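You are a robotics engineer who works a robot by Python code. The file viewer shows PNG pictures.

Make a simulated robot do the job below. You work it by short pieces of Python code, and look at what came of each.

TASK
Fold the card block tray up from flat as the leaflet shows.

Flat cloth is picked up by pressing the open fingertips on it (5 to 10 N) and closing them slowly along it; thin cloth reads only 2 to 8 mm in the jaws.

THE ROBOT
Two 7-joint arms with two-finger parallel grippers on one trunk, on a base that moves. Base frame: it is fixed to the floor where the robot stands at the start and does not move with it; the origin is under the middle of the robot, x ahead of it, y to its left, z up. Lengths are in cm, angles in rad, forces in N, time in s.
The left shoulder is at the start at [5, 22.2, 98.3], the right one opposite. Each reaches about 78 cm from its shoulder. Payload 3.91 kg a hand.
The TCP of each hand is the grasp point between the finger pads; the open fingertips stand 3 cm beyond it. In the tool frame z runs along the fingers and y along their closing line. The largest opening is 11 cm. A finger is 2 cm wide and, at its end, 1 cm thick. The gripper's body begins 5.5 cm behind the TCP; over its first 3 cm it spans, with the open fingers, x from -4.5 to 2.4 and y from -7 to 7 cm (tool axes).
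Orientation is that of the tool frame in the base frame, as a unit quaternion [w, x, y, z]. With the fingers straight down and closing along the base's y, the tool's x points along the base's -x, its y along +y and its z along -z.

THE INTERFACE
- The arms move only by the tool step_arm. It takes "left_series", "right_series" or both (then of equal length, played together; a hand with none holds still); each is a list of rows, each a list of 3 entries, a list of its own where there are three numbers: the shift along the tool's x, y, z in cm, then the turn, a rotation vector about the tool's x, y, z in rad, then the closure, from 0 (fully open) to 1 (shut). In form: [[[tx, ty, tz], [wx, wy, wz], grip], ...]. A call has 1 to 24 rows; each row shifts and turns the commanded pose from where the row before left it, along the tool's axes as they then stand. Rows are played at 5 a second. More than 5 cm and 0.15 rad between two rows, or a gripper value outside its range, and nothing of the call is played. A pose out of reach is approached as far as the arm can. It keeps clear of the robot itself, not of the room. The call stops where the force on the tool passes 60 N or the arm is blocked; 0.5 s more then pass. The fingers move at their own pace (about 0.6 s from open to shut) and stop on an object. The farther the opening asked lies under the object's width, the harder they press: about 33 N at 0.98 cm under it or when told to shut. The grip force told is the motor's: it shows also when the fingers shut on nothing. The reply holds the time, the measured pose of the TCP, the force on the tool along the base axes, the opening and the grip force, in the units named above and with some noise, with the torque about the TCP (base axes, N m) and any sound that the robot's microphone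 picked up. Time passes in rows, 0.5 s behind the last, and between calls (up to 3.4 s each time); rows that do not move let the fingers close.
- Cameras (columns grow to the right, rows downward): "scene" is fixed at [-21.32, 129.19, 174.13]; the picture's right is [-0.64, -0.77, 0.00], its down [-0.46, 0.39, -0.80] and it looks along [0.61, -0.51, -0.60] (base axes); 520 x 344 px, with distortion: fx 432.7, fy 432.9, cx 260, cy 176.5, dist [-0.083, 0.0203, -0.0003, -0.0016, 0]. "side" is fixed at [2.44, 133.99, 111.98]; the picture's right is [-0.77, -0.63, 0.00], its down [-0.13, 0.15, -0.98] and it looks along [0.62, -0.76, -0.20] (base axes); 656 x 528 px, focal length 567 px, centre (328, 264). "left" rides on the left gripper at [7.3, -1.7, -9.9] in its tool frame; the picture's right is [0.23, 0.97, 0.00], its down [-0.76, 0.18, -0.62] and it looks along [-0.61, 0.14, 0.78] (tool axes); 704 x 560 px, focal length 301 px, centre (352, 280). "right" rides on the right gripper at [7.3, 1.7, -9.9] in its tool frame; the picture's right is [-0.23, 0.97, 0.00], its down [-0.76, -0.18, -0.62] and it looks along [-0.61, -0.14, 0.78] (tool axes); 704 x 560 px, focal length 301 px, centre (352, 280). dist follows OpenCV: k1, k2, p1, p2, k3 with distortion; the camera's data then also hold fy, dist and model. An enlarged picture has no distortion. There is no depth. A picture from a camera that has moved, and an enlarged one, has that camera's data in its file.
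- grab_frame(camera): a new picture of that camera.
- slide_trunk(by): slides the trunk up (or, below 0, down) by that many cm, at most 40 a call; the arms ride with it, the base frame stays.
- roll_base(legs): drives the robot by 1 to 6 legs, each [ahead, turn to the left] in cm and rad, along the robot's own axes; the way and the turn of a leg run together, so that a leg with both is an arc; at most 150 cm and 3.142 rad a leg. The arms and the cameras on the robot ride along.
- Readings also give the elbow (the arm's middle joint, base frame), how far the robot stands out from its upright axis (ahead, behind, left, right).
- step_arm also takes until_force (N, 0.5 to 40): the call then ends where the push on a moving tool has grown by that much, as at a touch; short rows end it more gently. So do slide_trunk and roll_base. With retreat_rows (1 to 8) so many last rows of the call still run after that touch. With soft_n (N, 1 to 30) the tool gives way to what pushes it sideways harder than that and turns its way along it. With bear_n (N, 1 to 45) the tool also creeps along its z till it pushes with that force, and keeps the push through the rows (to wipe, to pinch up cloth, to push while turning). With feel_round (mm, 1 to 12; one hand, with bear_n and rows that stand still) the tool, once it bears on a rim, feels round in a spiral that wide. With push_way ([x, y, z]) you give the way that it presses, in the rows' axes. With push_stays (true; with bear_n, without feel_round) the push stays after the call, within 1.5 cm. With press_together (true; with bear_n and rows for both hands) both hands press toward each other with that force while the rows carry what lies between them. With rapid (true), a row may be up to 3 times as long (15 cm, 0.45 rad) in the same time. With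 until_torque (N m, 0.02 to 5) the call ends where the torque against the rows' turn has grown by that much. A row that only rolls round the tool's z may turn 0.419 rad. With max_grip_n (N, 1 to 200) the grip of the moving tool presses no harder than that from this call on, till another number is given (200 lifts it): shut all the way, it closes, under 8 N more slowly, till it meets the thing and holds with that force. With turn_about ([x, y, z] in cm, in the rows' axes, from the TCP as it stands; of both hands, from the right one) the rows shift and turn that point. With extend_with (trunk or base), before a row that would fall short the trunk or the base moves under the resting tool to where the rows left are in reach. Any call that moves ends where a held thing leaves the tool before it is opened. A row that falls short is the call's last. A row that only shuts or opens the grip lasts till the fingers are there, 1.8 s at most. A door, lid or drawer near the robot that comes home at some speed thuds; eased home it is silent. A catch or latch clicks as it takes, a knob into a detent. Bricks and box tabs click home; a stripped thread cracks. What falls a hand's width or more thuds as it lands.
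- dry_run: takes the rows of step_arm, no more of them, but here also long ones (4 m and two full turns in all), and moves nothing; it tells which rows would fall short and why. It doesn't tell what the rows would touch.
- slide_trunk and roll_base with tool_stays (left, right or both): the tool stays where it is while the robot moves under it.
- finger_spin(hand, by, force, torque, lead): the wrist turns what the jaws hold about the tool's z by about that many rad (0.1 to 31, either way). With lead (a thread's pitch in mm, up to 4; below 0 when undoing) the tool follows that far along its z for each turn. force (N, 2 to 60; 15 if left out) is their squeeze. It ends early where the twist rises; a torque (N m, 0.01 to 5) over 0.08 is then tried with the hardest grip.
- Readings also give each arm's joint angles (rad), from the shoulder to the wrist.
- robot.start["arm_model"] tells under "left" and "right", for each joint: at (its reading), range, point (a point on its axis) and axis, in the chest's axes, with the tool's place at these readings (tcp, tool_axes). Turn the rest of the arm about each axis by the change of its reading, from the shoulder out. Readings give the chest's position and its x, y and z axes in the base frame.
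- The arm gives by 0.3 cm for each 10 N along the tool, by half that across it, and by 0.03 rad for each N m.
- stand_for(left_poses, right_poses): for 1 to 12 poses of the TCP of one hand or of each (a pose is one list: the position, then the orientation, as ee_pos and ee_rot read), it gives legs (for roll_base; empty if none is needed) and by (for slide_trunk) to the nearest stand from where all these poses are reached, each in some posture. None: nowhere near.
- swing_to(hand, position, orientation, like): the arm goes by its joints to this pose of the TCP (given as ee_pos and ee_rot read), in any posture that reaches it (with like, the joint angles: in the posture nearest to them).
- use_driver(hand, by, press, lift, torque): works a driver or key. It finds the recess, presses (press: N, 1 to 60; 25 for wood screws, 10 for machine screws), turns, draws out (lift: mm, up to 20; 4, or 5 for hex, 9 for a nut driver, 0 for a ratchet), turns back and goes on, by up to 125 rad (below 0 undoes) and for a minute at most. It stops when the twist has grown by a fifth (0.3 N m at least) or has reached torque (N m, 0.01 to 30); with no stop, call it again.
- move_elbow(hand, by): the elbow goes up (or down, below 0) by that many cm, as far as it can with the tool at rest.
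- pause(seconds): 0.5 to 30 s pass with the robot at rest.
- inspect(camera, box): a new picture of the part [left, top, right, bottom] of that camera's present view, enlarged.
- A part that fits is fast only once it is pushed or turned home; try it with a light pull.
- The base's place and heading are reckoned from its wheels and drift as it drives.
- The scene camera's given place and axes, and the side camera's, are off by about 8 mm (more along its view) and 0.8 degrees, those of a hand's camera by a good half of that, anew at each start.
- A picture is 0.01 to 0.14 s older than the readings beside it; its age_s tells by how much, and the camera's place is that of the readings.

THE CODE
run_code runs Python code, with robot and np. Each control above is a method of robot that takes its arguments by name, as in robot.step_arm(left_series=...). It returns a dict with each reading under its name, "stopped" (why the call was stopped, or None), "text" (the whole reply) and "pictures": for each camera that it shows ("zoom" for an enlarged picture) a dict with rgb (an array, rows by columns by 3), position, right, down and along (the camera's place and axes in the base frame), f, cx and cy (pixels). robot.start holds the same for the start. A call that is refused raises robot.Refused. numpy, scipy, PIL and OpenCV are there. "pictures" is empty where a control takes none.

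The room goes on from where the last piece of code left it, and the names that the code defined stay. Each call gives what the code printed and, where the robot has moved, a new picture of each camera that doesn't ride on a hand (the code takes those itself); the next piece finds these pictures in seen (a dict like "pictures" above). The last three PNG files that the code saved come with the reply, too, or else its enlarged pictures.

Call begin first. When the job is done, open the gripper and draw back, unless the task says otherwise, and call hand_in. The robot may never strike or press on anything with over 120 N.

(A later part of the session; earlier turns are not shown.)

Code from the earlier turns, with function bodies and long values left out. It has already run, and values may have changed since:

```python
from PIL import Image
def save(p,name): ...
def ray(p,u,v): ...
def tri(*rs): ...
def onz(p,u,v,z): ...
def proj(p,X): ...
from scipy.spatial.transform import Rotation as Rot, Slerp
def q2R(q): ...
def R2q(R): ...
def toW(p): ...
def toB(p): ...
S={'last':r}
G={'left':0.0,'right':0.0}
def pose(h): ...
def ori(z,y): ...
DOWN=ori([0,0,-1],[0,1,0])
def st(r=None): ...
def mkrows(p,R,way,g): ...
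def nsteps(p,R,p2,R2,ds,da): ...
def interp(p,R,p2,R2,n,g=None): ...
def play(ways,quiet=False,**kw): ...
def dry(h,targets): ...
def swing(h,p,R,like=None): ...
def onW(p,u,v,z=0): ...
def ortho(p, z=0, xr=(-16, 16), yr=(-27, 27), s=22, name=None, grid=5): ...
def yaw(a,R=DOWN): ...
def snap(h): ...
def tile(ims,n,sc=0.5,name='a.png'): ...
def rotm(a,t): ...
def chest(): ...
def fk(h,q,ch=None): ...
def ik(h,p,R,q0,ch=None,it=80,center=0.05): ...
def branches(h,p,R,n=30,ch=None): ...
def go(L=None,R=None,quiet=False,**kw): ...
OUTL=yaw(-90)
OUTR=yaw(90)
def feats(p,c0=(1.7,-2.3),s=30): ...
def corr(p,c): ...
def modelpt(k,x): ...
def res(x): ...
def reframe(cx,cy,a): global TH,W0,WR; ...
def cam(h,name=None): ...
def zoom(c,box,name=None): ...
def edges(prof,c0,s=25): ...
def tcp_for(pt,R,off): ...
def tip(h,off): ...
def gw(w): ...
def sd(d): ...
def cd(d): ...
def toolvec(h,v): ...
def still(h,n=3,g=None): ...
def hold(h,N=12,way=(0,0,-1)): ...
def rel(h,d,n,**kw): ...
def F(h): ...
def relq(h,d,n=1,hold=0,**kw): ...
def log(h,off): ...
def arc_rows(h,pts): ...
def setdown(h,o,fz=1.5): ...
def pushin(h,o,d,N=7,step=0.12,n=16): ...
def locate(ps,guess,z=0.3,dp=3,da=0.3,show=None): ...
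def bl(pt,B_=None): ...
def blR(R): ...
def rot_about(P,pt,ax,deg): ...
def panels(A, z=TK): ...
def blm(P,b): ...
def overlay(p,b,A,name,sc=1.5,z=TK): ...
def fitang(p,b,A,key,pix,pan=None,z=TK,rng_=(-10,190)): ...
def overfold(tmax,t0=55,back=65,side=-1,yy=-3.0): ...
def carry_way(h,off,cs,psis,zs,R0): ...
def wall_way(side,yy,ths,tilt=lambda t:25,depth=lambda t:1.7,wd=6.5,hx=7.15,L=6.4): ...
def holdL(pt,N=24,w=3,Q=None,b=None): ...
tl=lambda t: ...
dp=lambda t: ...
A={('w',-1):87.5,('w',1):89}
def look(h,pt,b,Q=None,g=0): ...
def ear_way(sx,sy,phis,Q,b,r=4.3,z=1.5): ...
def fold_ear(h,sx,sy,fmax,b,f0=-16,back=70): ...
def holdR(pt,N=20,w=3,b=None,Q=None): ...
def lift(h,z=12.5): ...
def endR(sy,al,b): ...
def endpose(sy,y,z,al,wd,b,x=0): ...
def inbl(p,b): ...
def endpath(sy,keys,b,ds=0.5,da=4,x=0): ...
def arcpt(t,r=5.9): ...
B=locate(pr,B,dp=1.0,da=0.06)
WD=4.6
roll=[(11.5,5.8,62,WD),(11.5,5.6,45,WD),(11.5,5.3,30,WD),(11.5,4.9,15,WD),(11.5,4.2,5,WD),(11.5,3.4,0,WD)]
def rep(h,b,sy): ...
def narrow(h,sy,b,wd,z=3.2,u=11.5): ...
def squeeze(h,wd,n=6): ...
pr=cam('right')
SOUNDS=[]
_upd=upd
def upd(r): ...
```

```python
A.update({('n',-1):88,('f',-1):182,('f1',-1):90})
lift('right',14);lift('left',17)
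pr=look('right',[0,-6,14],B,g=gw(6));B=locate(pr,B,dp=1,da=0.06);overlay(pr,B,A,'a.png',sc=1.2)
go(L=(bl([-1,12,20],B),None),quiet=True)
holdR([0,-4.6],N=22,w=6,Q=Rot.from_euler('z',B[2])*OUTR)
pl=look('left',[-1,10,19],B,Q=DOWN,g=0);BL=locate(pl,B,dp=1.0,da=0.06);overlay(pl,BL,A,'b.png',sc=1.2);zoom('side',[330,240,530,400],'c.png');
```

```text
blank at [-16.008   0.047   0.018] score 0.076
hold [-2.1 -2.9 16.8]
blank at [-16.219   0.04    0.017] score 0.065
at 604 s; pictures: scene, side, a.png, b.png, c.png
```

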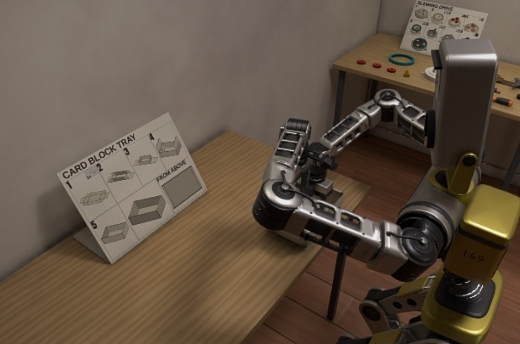

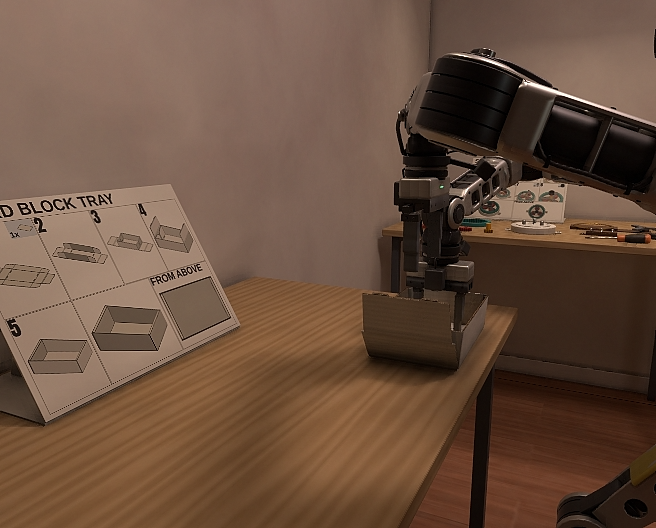

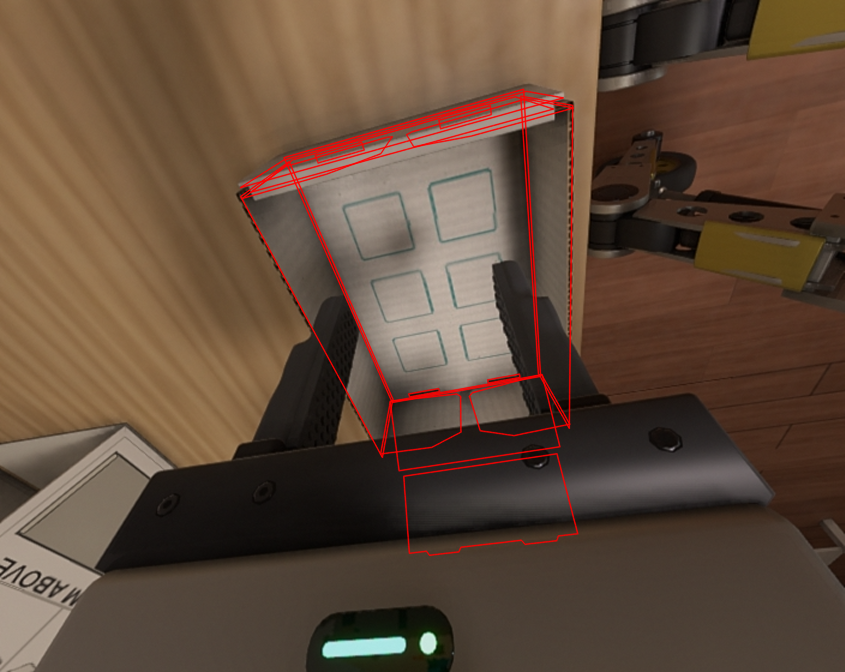

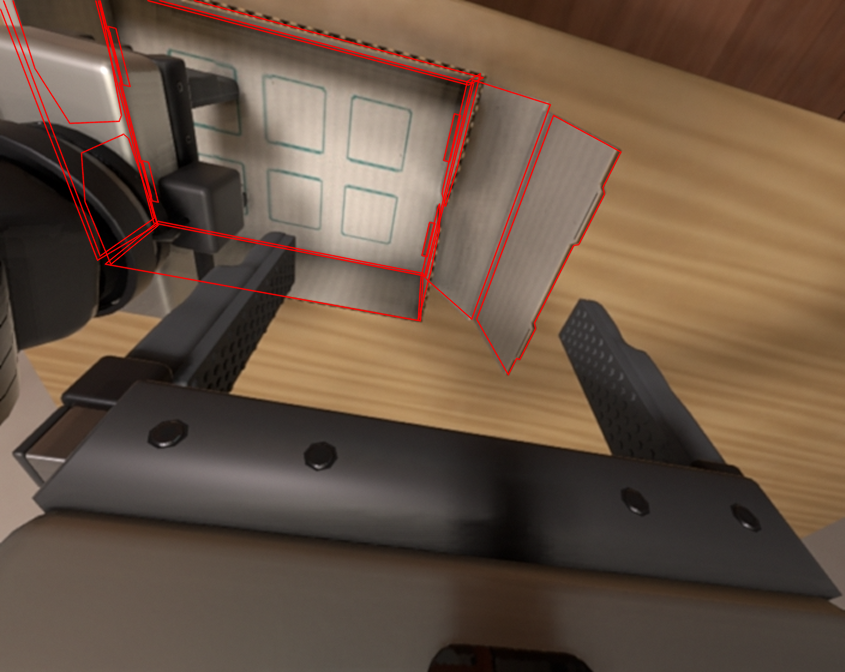

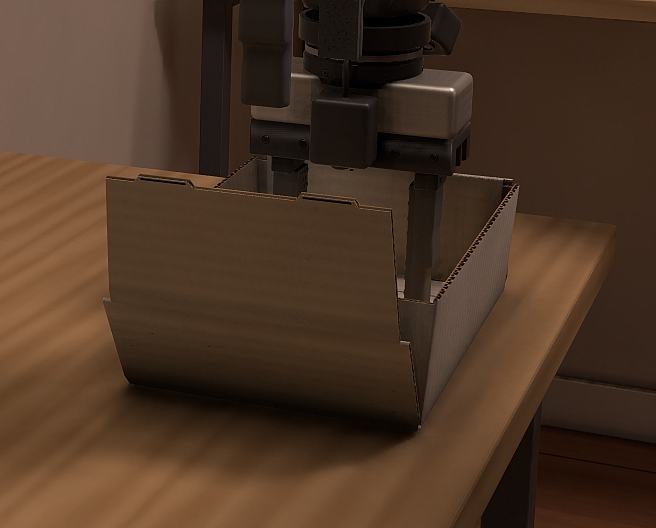

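```python
oL=[0,WD/2,3]
pre=endpose(1,24,16,10,WD,BL);pre2=endpose(1,21.5,5.8,62,WD,BL)
t=dry('left',[pre,pre2]+[endpose(1,*k,BL) for k in roll]);print(t)
if t.startswith('every'):
    go(L=pre,quiet=True);go(L=pre2,ds=1.5,hold=2,quiet=True);rep('left',BL,1)
    w=endpath(1,[(21.5,5.8,62,WD),(17,5.8,62,WD)],BL,ds=1.0)+endpath(1,[(17,5.8,62,WD),(12.3,5.8,62,WD)],BL,ds=0.5)+endpath(1,[(12.3,5.8,62,WD),(11.55,5.8,62,WD)],BL,ds=0.25)
    play({'left':w+[w[-1]]*3},until_force=8,quiet=True);rep('left',BL,1)
    pl=cam('left');overlay(pl,BL,{**A,('f',1):32,('n',1):89},'b.png',sc=1.0)
    if not S['last']['stopped']:
        w=endpath(1,[(11.6,5.9,62,WD)]+roll[1:4],BL,da=3)
        play({'left':w+[w[-1]]*3},until_force=12,quiet=True);rep('left',BL,1)
    pl=cam('left');overlay(pl,BL,{**A,('f',1):98,('n',1):89},'a.png',sc=1.2);zoom('side',[340,260,510,390],'c.png')
```

```text
every row is in reach
outer pad [-0.   21.39  5.61] F [ 0.1 -0.   0.3] w 4.58 grip 0.2 []
outer pad [-0.06 11.66  6.06] F [-0.1  1.2 -0.3] w 4.56 grip 0.1 []
outer pad [ 0.11 11.49  4.97] F [0.5 1.6 2.4] w 4.57 grip 0.6 []
at 618 s; pictures: scene, side, b.png, a.png, c.png
```

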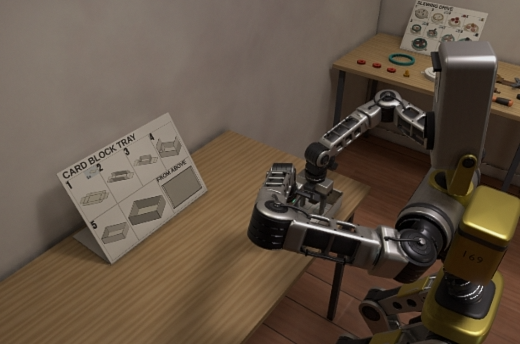

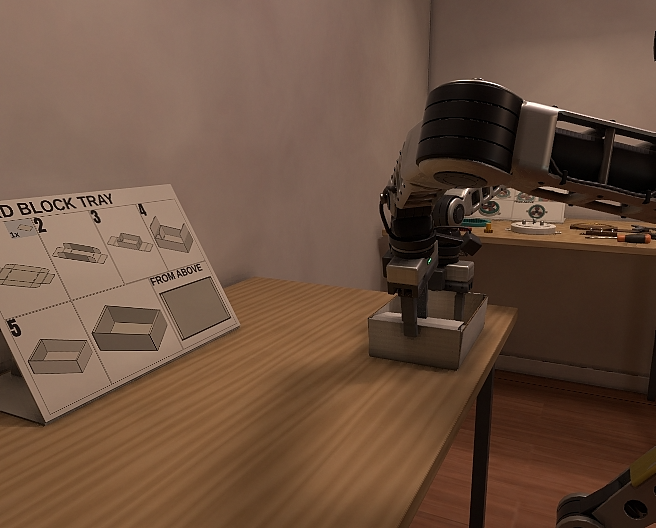

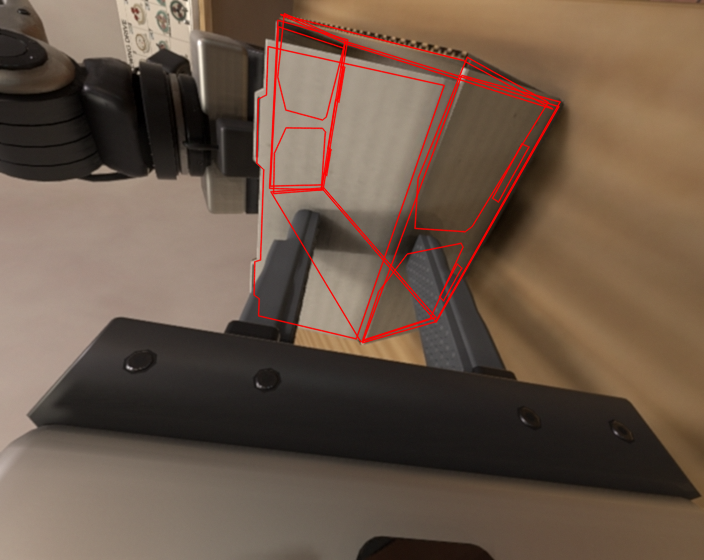

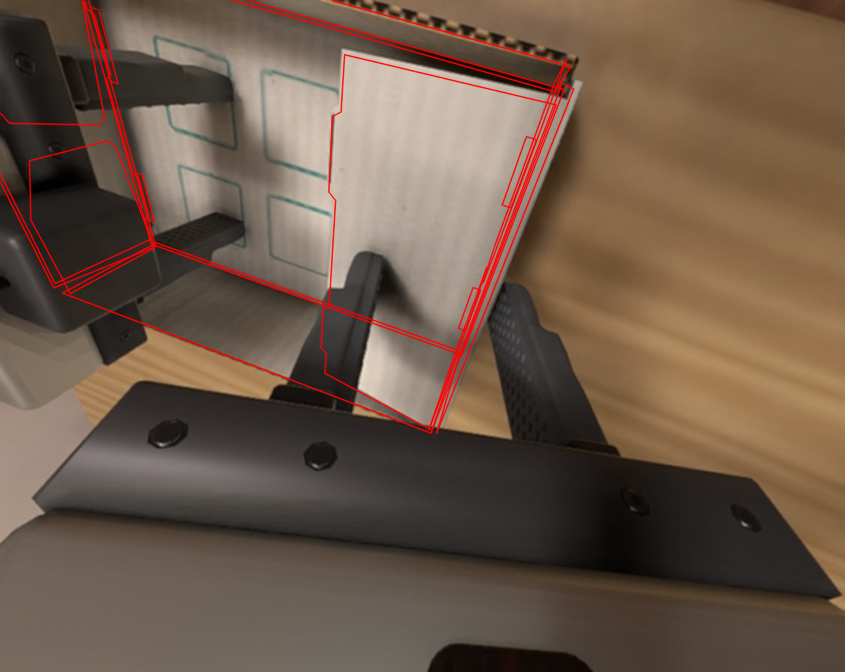

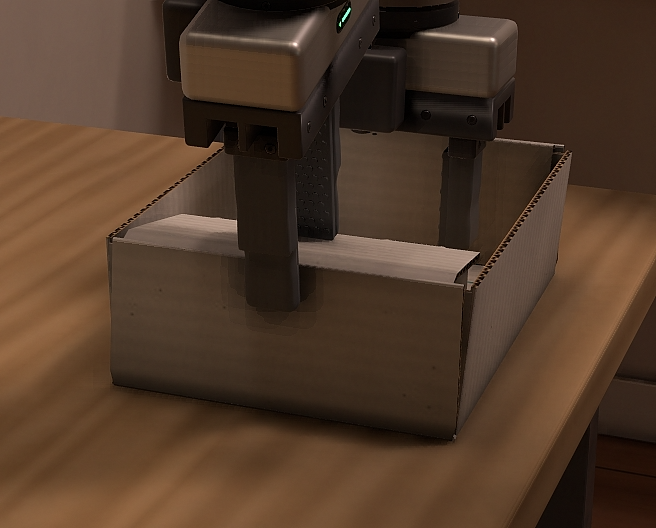

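```python
w=endpath(1,[(11.49,4.95,15,WD),(11.5,4.2,5,WD),(11.5,3.3,0,WD)],BL,da=2.5,ds=0.3)
play({'left':w+[w[-1]]*3},until_force=12,quiet=True);rep('left',BL,1)
if not S['last']['stopped']:
    for wd in (3.9,3.2,2.65): narrow('left',1,BL,wd)
    go(L=endpose(1,11.55,1.3,0,2.65,BL),ds=0.3,hold=2,quiet=True,until_force=12);rep('left',BL,1)
pl=cam('left');overlay(pl,BL,{**A,('f',1):163,('f1',1):82,('n',1):89},'a.png',sc=1.2);zoom('side',[340,260,510,390],'c.png');
```

```text
outer pad [ 0.11 11.51  3.31] F [0.3 1.7 4.3] w 4.58 grip 1.2 []
outer pad [-0.24 11.47  3.17] F [0.7 1.2 1.4] w 3.96 grip 2.2 []
outer pad [ 0.11 11.48  3.17] F [-0.3 -0.6  1.2] w 3.27 grip 1.9 []
outer pad [ 0.04 11.49  3.23] F [ 0.4 -1.   0.7] w 2.71 grip 1.5 []
!! off target
L p [-16.34  10.34   5.4 ] z [-0. -0. -1.] y [-0.01  1.   -0.  ] F [-0.4 -0.6 -0.1] w 2.71 1.8 el [-27.  34.  36.]
R p [-15.88  -4.43   3.36] z [ 0.  0. -1.] y [-1.   -0.02 -0.  ] F [-1.6 -2.9 21.7] w 5.99 0.1 el [-26. -30.  31.]
t 627.4 stopped stopped in row 5 (left hand): the held thing left the tool; the commanded pose is now the measured one ["left joints allow a turn about the tool's z of: [4.189, -1.92]", 'stopped in row 5 (left hand): the held thing left the tool; the commanded pose is now the measured one']
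outer pad [ 0.06 11.65  2.39] F [-0.4 -0.6 -0.1] w 2.71 grip 1.8 ['stopped in row 5 (left hand): the held thing left the tool; the commanded pose is now the measured one']
at 627 s; pictures: scene, side, a.png, c.png
```

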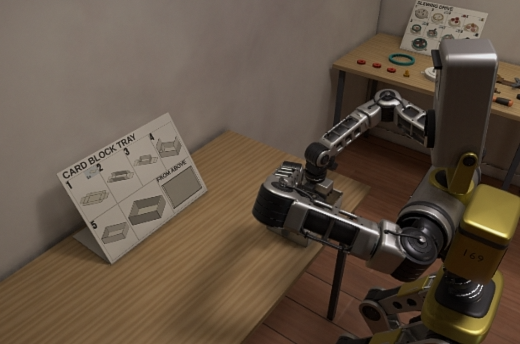

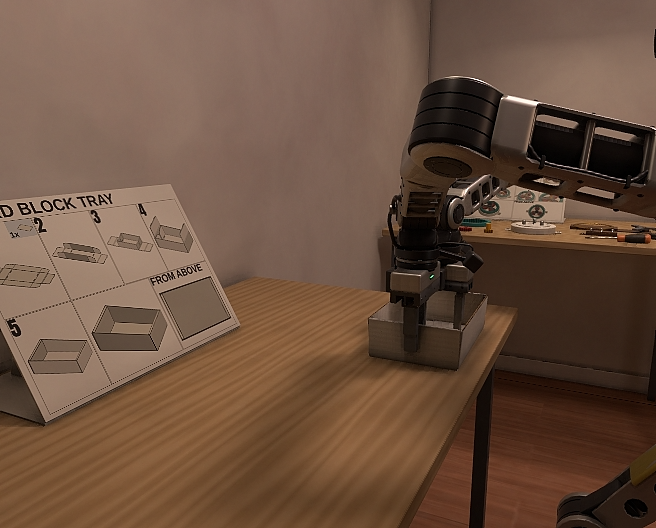

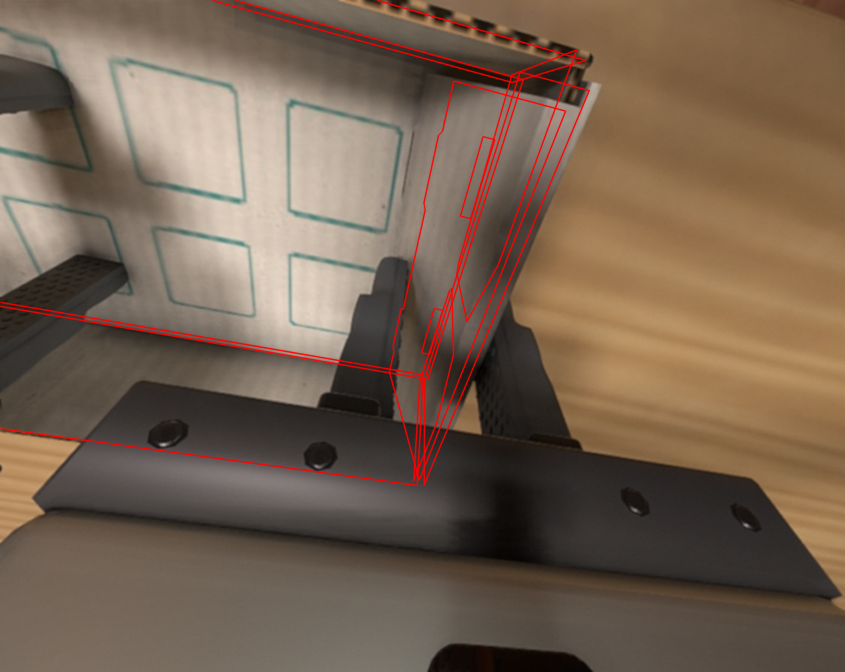

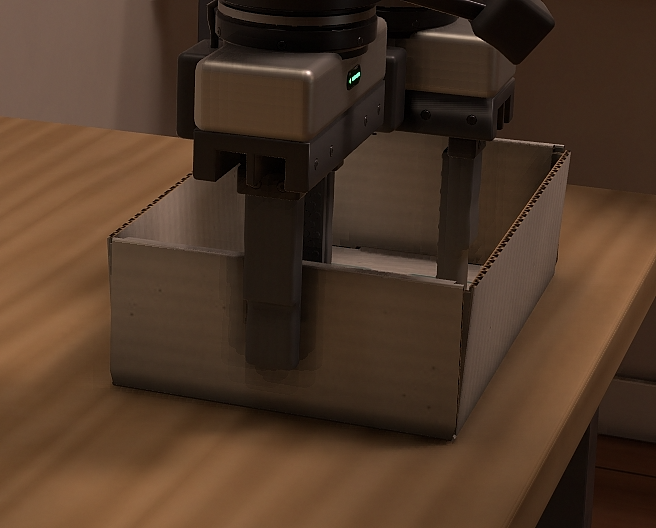

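```python
go(L=endpose(1,11.55,1.4,0,2.65,BL),ds=0.3,hold=2,quiet=True,until_force=12);rep('left',BL,1)
if not S['last']['stopped']:
    for wd in (2.1,1.7,1.3):
        narrow('left',1,BL,wd,z=1.45,u=11.45)
        if S['last']['left_finger_force']>24 or S['last']['stopped']: break
pl=cam('left');overlay(pl,BL,{**A,('f',1):172,('f1',1):86,('n',1):89},'a.png',sc=1.2);zoom('side',[340,260,510,390],'c.png');
```

```text
outer pad [ 0.1  11.37  1.62] F [ 0.7 -0.4  4.4] w 2.73 grip 2.1 []
outer pad [ 0.08 11.53  1.67] F [ 1.4 -4.8  6.6] w 2.47 grip 11.8 []
outer pad [-0.03 11.53  1.65] F [ 1.7 -5.7 11.6] w 2.26 grip 18.6 []
outer pad [1.000e-02 1.143e+01 1.790e+00] F [ 1.2 -9.4 15.7] w 2.03 grip 20.5 []
at 634 s; pictures: scene, side, a.png, c.png
```

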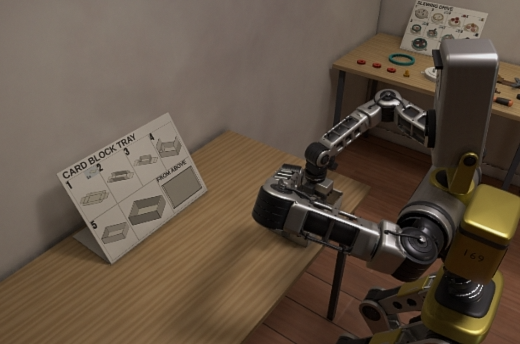

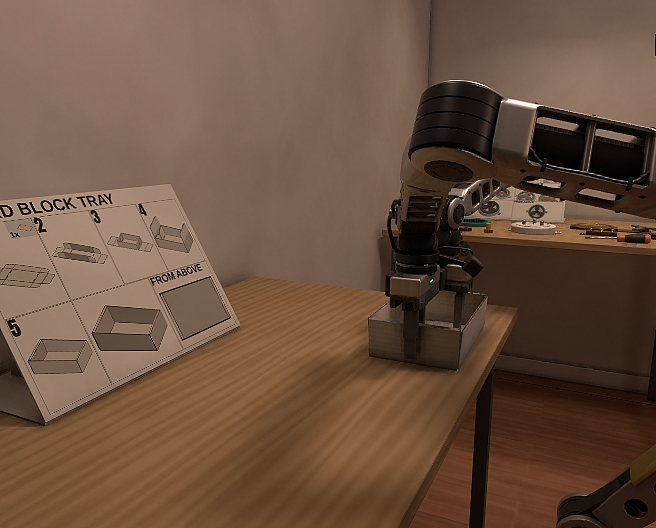

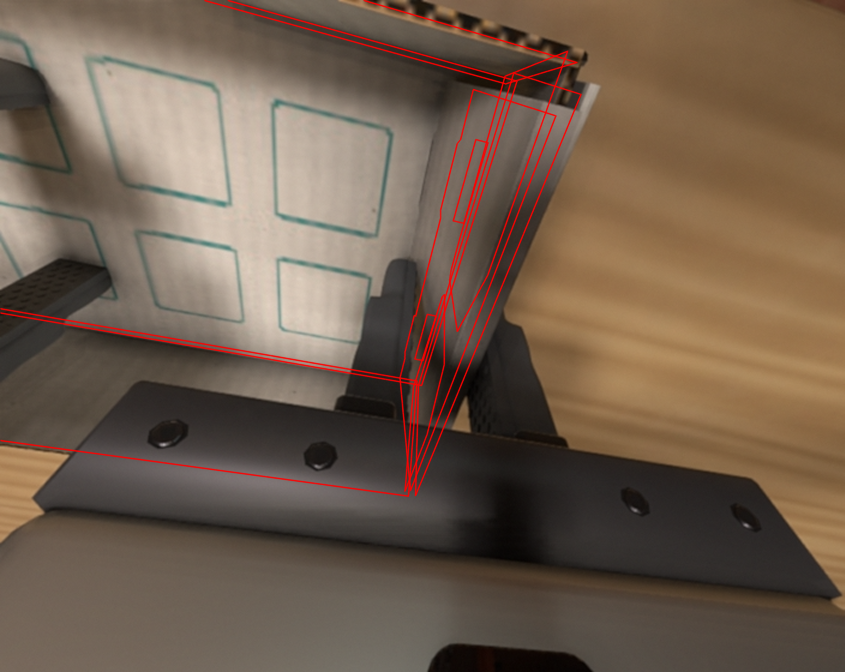

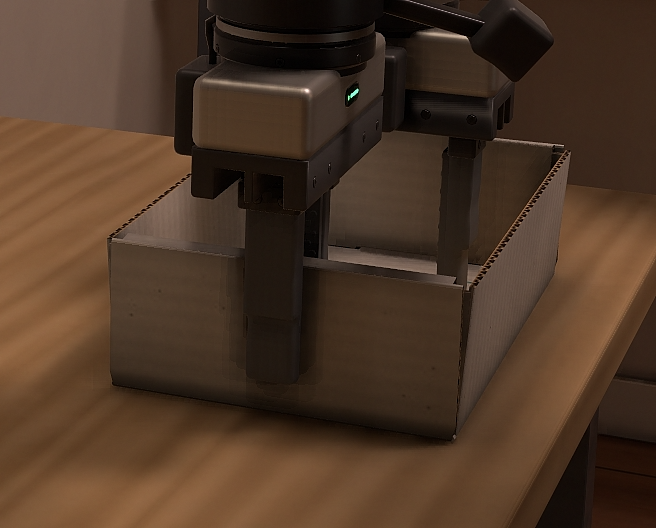

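```python
def relieve(h,b,sy,n=4):
    for k in range(n):
        f=F(h)
        if abs(f[2]-1.5)<2.5 and abs(f[1])<4: break
        relq(h,[0,np.clip(f[1]/70,-0.12,0.12) if abs(f[1])>=4 else 0,np.clip((f[2]-1.5)/30,-0.3,0.35)],1,hold=3);rep(h,b,sy)
relieve('left',BL,1)
for wd in (0.95,0.55):
    squeeze('left',wd);rep('left',BL,1);relieve('left',BL,1,2)
    if S['last']['left_grip_width']<1.0: break
pl=cam('left','a.png');zoom('left',[300,40,520,260],'b.png');
```

```text
outer pad [-0.   11.43  1.8 ] F [ 2.  -8.4  8.8] w 2.01 grip 19.2 []
outer pad [-0.   11.44  1.82] F [ 3.1 -5.9  5.5] w 1.99 grip 17.5 []
outer pad [ 0.   11.42  1.82] F [ 2.5 -4.   3.9] w 1.84 grip 17.0 []
outer pad [ 0.03 11.47  1.8 ] F [ 2.2 -0.   4.9] w 1.38 grip 12.8 []
outer pad [ 0.03 11.46  1.8 ] F [ 2.8 -0.   3.2] w 1.37 grip 13.1 []
SOUND: heard: click, click
outer pad [ 0.12 11.43  1.73] F [2.2 3.3 3.5] w 0.97 grip 11.6 ['heard: click, click']
at 640 s; pictures: scene, side, a.png, b.png
```

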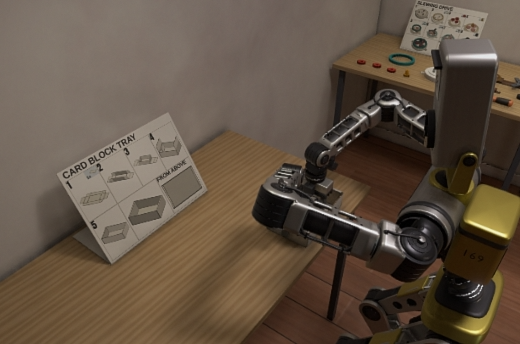

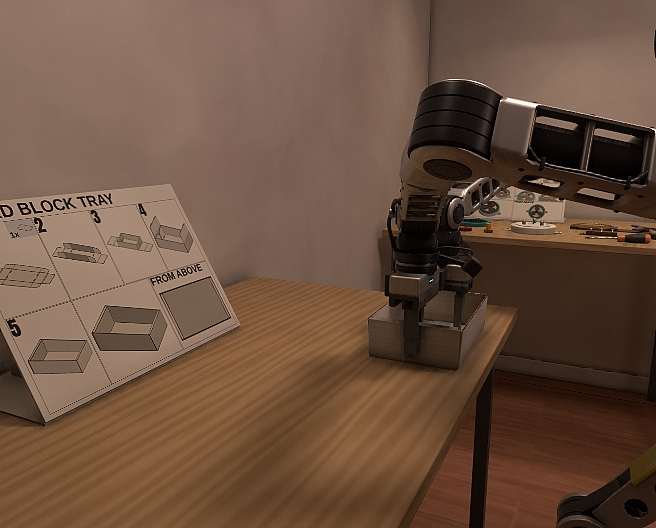

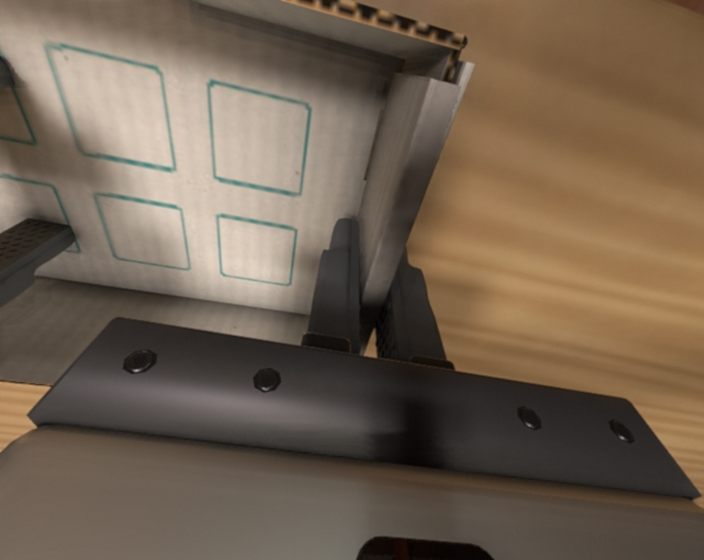

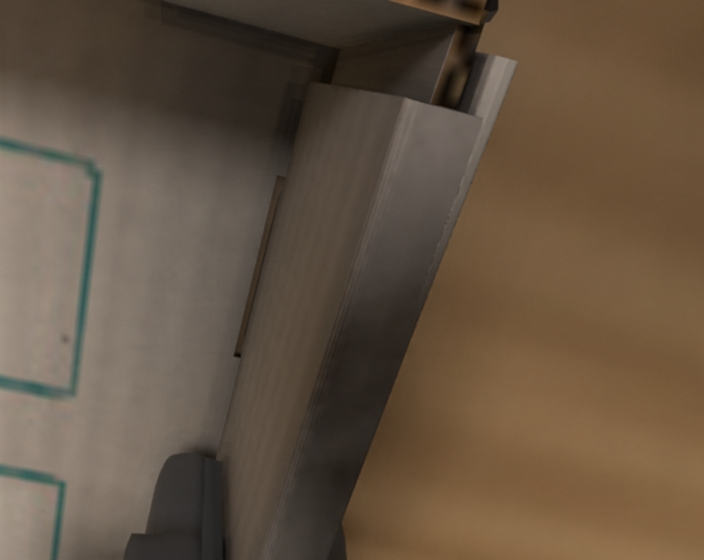

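```python
for wd in (1.5,3.0):
    squeeze('left',wd,4);rep('left',BL,1)
A.update({('n',1):88,('f',1):182,('f1',1):90})
lift('left',14)
pl=look('left',[0,8,15],BL,g=0);BL=locate(pl,BL,dp=1,da=0.06);overlay(pl,BL,{**A,('w',-1):85,('w',1):85},'a.png',sc=1.5)
zoom('side',[340,260,510,390],'c.png');save(pl,'b.png')
```

```text
outer pad [ 0.09 11.7   1.83] F [-0.3  0.2  0.2] w 1.52 grip 0.1 []
outer pad [ 0.03 12.61  1.83] F [ 0.2 -0.  -0. ] w 3.02 grip 0.1 []
blank at [-16.113  -0.107   0.018] score 0.058
at 649 s; pictures: scene, side, a.png, c.png, b.png
```

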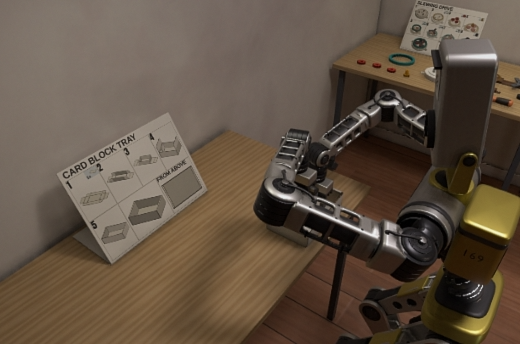

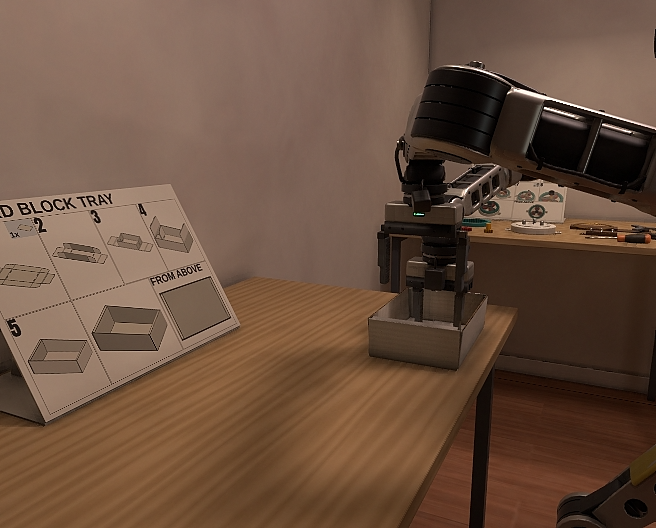

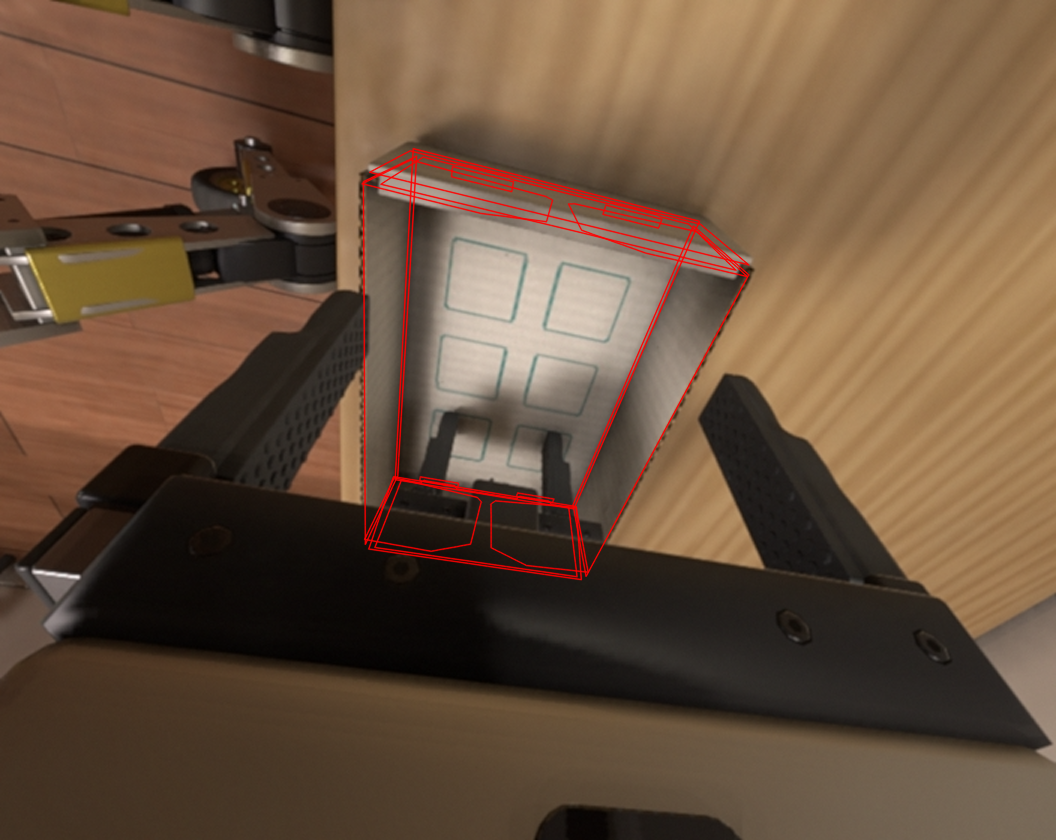

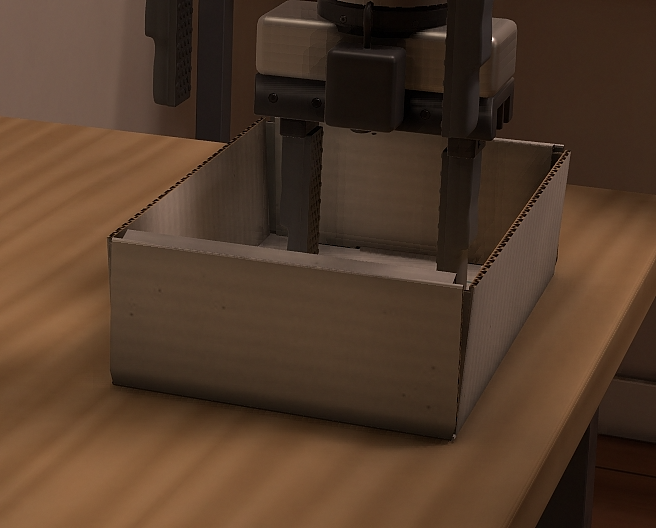

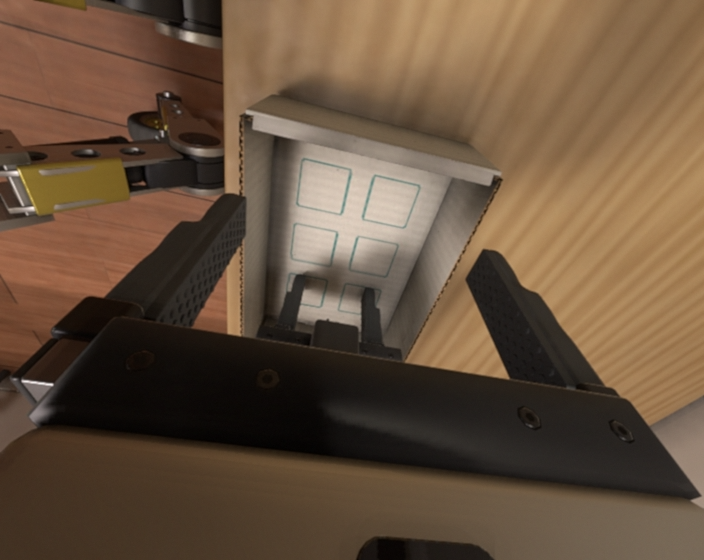

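```python
Q=Rot.from_euler('z',BL[2])*OUTL
for sx in(-1,1):
    off=[0,sx*2,3];xd=bl([1,0,0],BL)-bl([0,0,0],BL)
    go(L=(tcp_for(bl([sx*8.8,6.5,9.5],BL),Q,off),Q,gw(4)),hold=2,quiet=True)
    go(L=(tcp_for(bl([sx*8.4,6.5,4.8],BL),Q,off),Q),ds=1,hold=2,quiet=True,until_force=4)
    if S['last']['stopped']: break
    for k in range(14):
        relq('left',-sx*xd*0.13,1,hold=2);t=inbl(tip('left',off),BL);f=sx*F('left')@xd
        if f>3.0 or abs(t[0])<7.0: break
    print(sx,t.round(2),round(f,1))
    upd(robot.pause(seconds=3));print(F('left').round(1))
    relq('left',sx*xd*1.0,5,hold=1)
    lift('left',12)
pl=look('left',[0,8,15],BL,g=0);BL=locate(pl,BL,dp=1,da=0.06);overlay(pl,BL,{**A,('w',-1):88,('w',1):88},'a.png',sc=1.5)
zoom('side',[340,260,510,390],'c.png');
```

```text
-1 [-7.28  6.44  4.69] 3.5
[-3.   1.2  0.6]
1 [7.14 6.49 4.8 ] 3.4
[2.8 0.6 0.5]
blank at [-16.172  -0.019   0.018] score 0.058
at 684 s; pictures: scene, side, a.png, c.png
```

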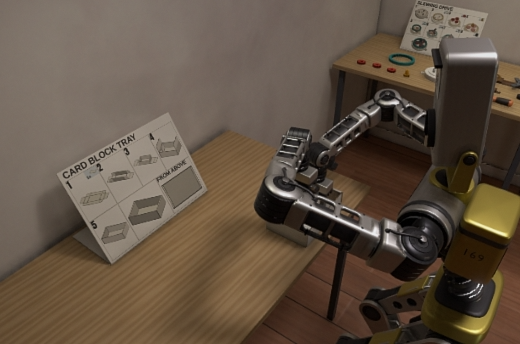

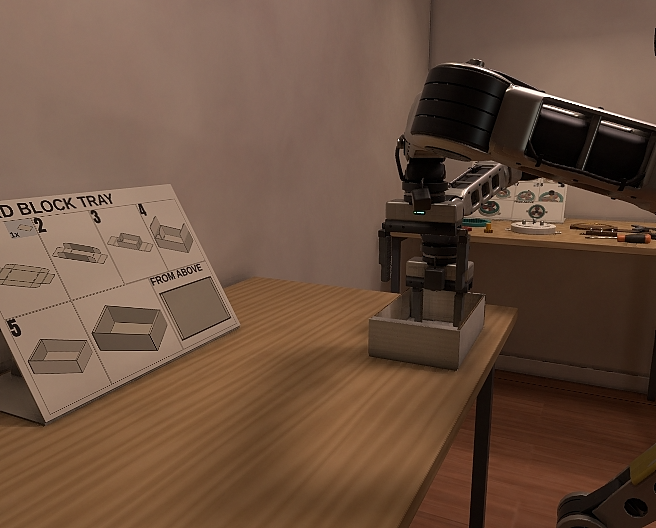

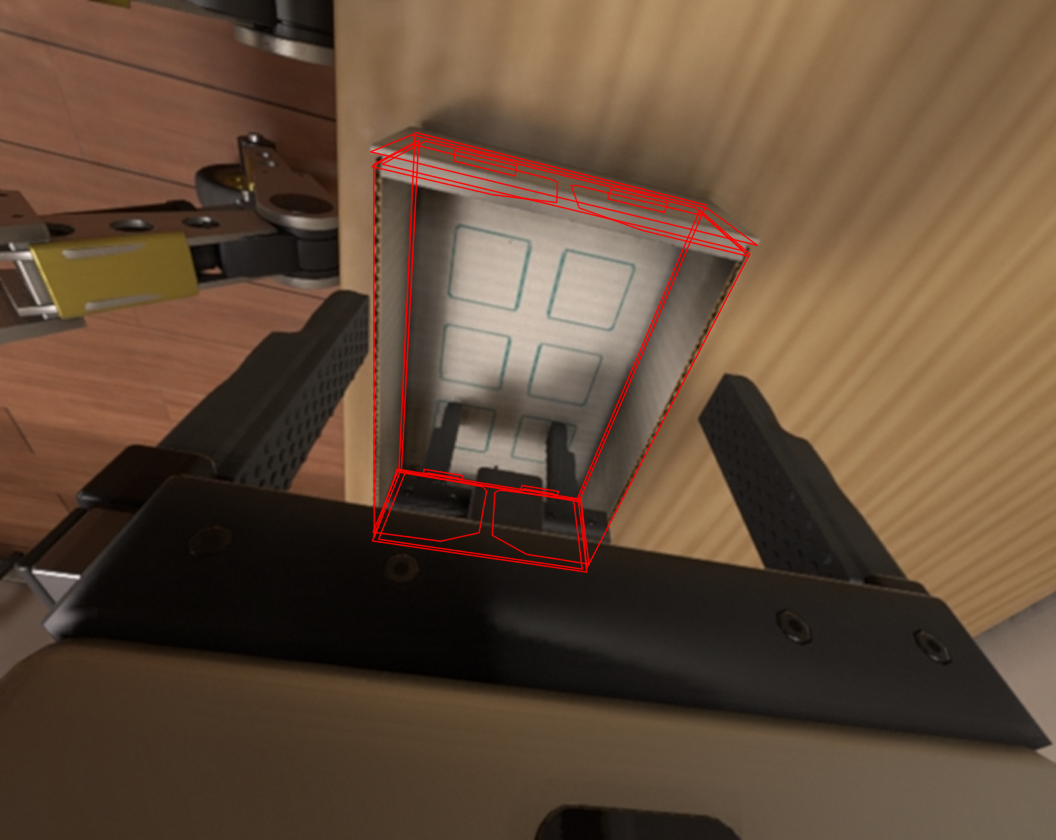

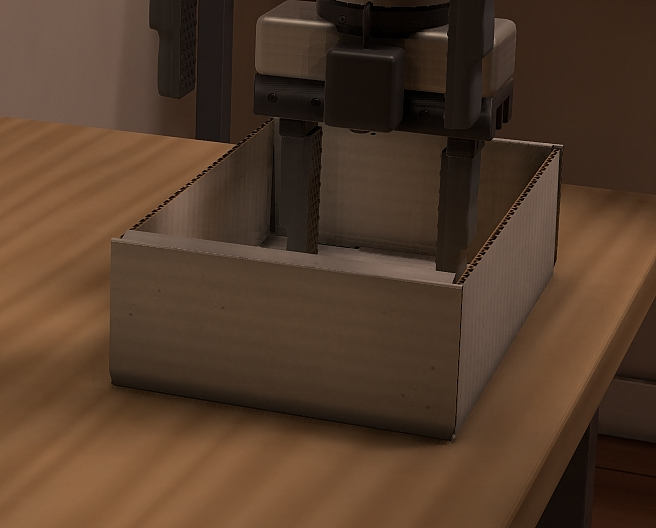

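```python
A.update({('w',-1):90,('w',1):90})
go(L=([-16,36,22],OUTL,0),quiet=True)
lift('right',14)
pr=look('right',[-1,4,15],B,Q=DOWN,g=0);B=locate(pr,B,dp=1,da=0.06);overlay(pr,B,A,'a.png',sc=1.2)
Q=blR(DOWN);n=40;u=np.linspace(0,1,n+1)[1:];e=u*u*(3-2*u)*0.5+u*0.5
cs=[(B[0]+(-0.5-B[0])*min(1,k*1.15),B[1]*(1-k)) for k in u]
wturn=carry_way('right',(0,11.05),cs,B[2]+(np.pi-B[2])*e,[5.6]*n,DOWN)
print(dry('right',[(bl([0,11.05,12]),Q),(bl([0,11.05,5.6]),Q)]+wturn[3::4]))
```

```text
blank at [-1.6047e+01  1.6000e-02  1.8000e-02] score 0.09
every row is in reach
at 692 s; pictures: scene, side, a.png
```

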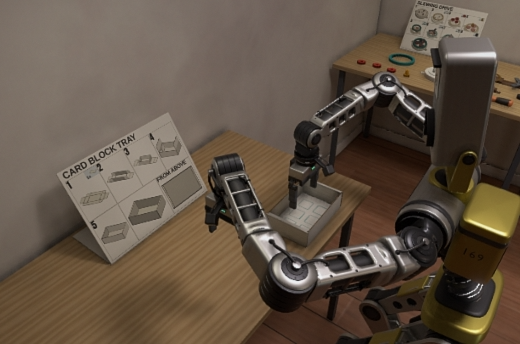

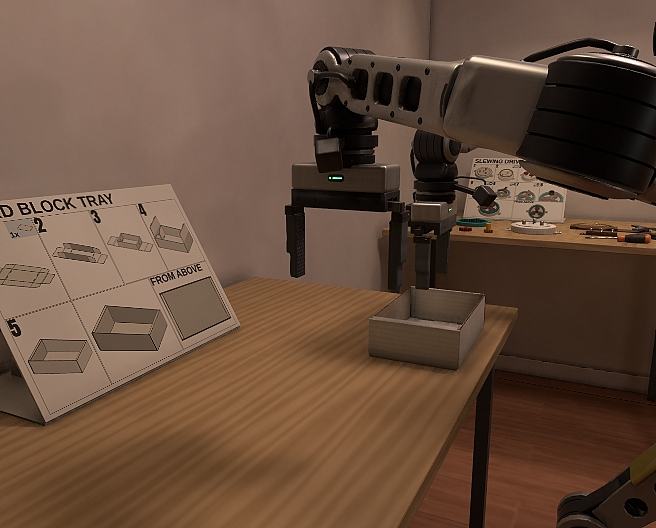

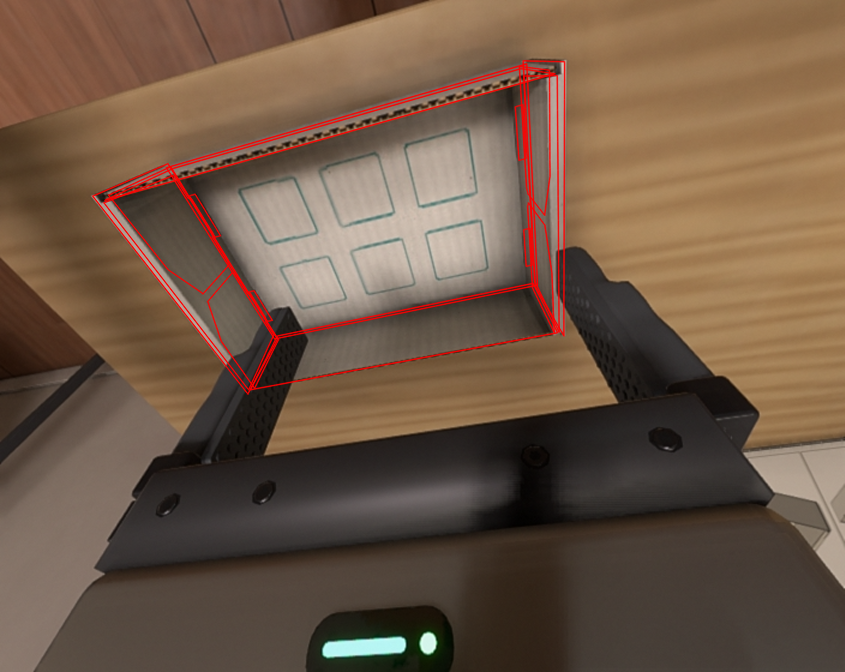

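```python
go(R=(bl([0,11.05,12]),Q,gw(4)),hold=2,quiet=True)
go(R=(bl([0,11.05,5.4]),Q),ds=1,hold=2,quiet=True,until_force=4)
if not S['last']['stopped']:
    upd(robot.step_arm(**still('right',10,1.0),max_grip_n=6));G['right']=1.0;st()
    play({'right':wturn+[wturn[-1]]*2},until_force=12)
zoom('side',[250,250,500,400],'c.png');
```

```text
L p [-15.92  35.88  21.82] z [ 0.01 -0.   -1.  ] y [1.   0.01 0.01] F [-0.4 -0.4 -0.4] w 10.98 0.1 el [-41.  50.  35.]
R p [-16.43  11.09   5.48] z [ 0. -0. -1.] y [-0.02  1.   -0.  ] F [ 1.  -0.1 -0.1] w 0.9 10.4 el [-25. -15.  34.]
t 701.1 stopped None ["right joints allow a turn about the tool's z of: [1.745, -4.363]"]
L p [-15.92  35.88  21.82] z [ 0.01 -0.   -1.  ] y [1.   0.01 0.01] F [-0.4  0.5  0. ] w 10.98 0.1 el [-41.  50.  35.]
R p [ -0.37 -10.98   5.57] z [-0.   -0.01 -1.  ] y [ 0.   -1.    0.01] F [-0.9  0.3 -0.9] w 0.91 10.9 el [-25. -26.  29.]
t 716.7 stopped None ["right joints allow a turn about the tool's z of: [5.585, -0.349]"]
at 717 s; pictures: scene, side, c.png
```

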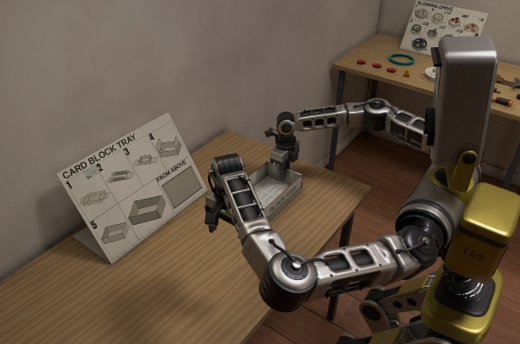

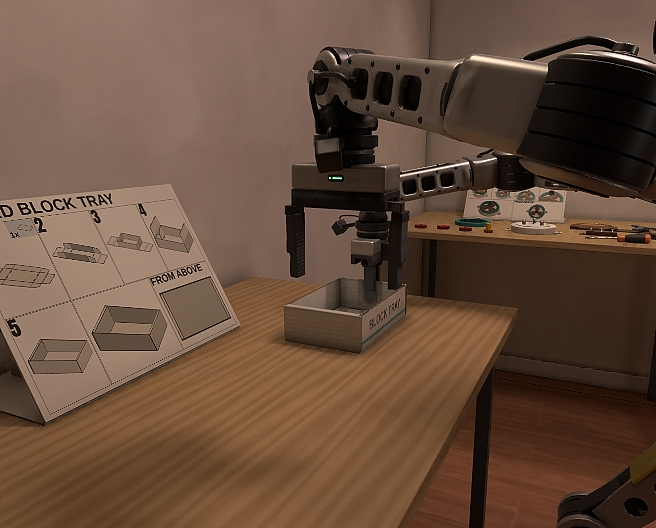

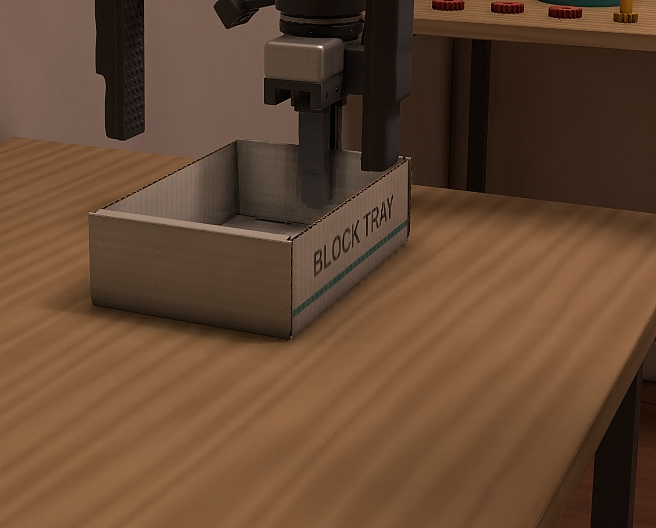

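```python
squeeze('right',4,5);robot.step_arm(**still('right',1),max_grip_n=200)
lift('right',15)
go(R=([-4,-10,17],OUTR,0),da=0.14,quiet=True)
upd(robot.pause(seconds=30))
pr=look('right',[-3,-6,14],(0,0,0),g=0);B=locate(pr,(-0.5,0,0),dp=1.5,da=0.1);overlay(pr,B,A,'x.png',sc=1.0)
def tabs(h,p,b,sy):
    uv=proj(p,toB(blm(np.array([[-6.5,sy*10.5,0],[6.5,sy*10.5,0],[-6.5,sy*10.5,2],[6.5,sy*10.5,2]]),b)))
    lo=uv.min(0)-8;hi=uv.max(0)+8;return zoom(h,[lo[0],lo[1],hi[0],hi[1]])['rgb']
go(R=(bl([-2,2,14]),blR(OUTR)),hold=4,quiet=True);p=cam('right');t1=tabs('right',p,B,1)
go(R=([-12,-26,22],OUTR),quiet=True)
go(L=(bl([-3,-1,15]),blR(ori([0.15,0,-1],[1,0,0]))),hold=4,quiet=True);p=cam('left');t2=tabs('left',p,B,-1)
tile([t1,t2],2,1.0,'b.png');Image.open('x.png').save('a.png');save(p,'c.png');print(SOUNDS)
```

```text
blank at [-0.262 -0.092 -0.013] score 0.078
[(582.3, 'heard: click, click'), (640.4, 'heard: click, click')]
at 763 s; pictures: scene, side, b.png, a.png, c.png
```

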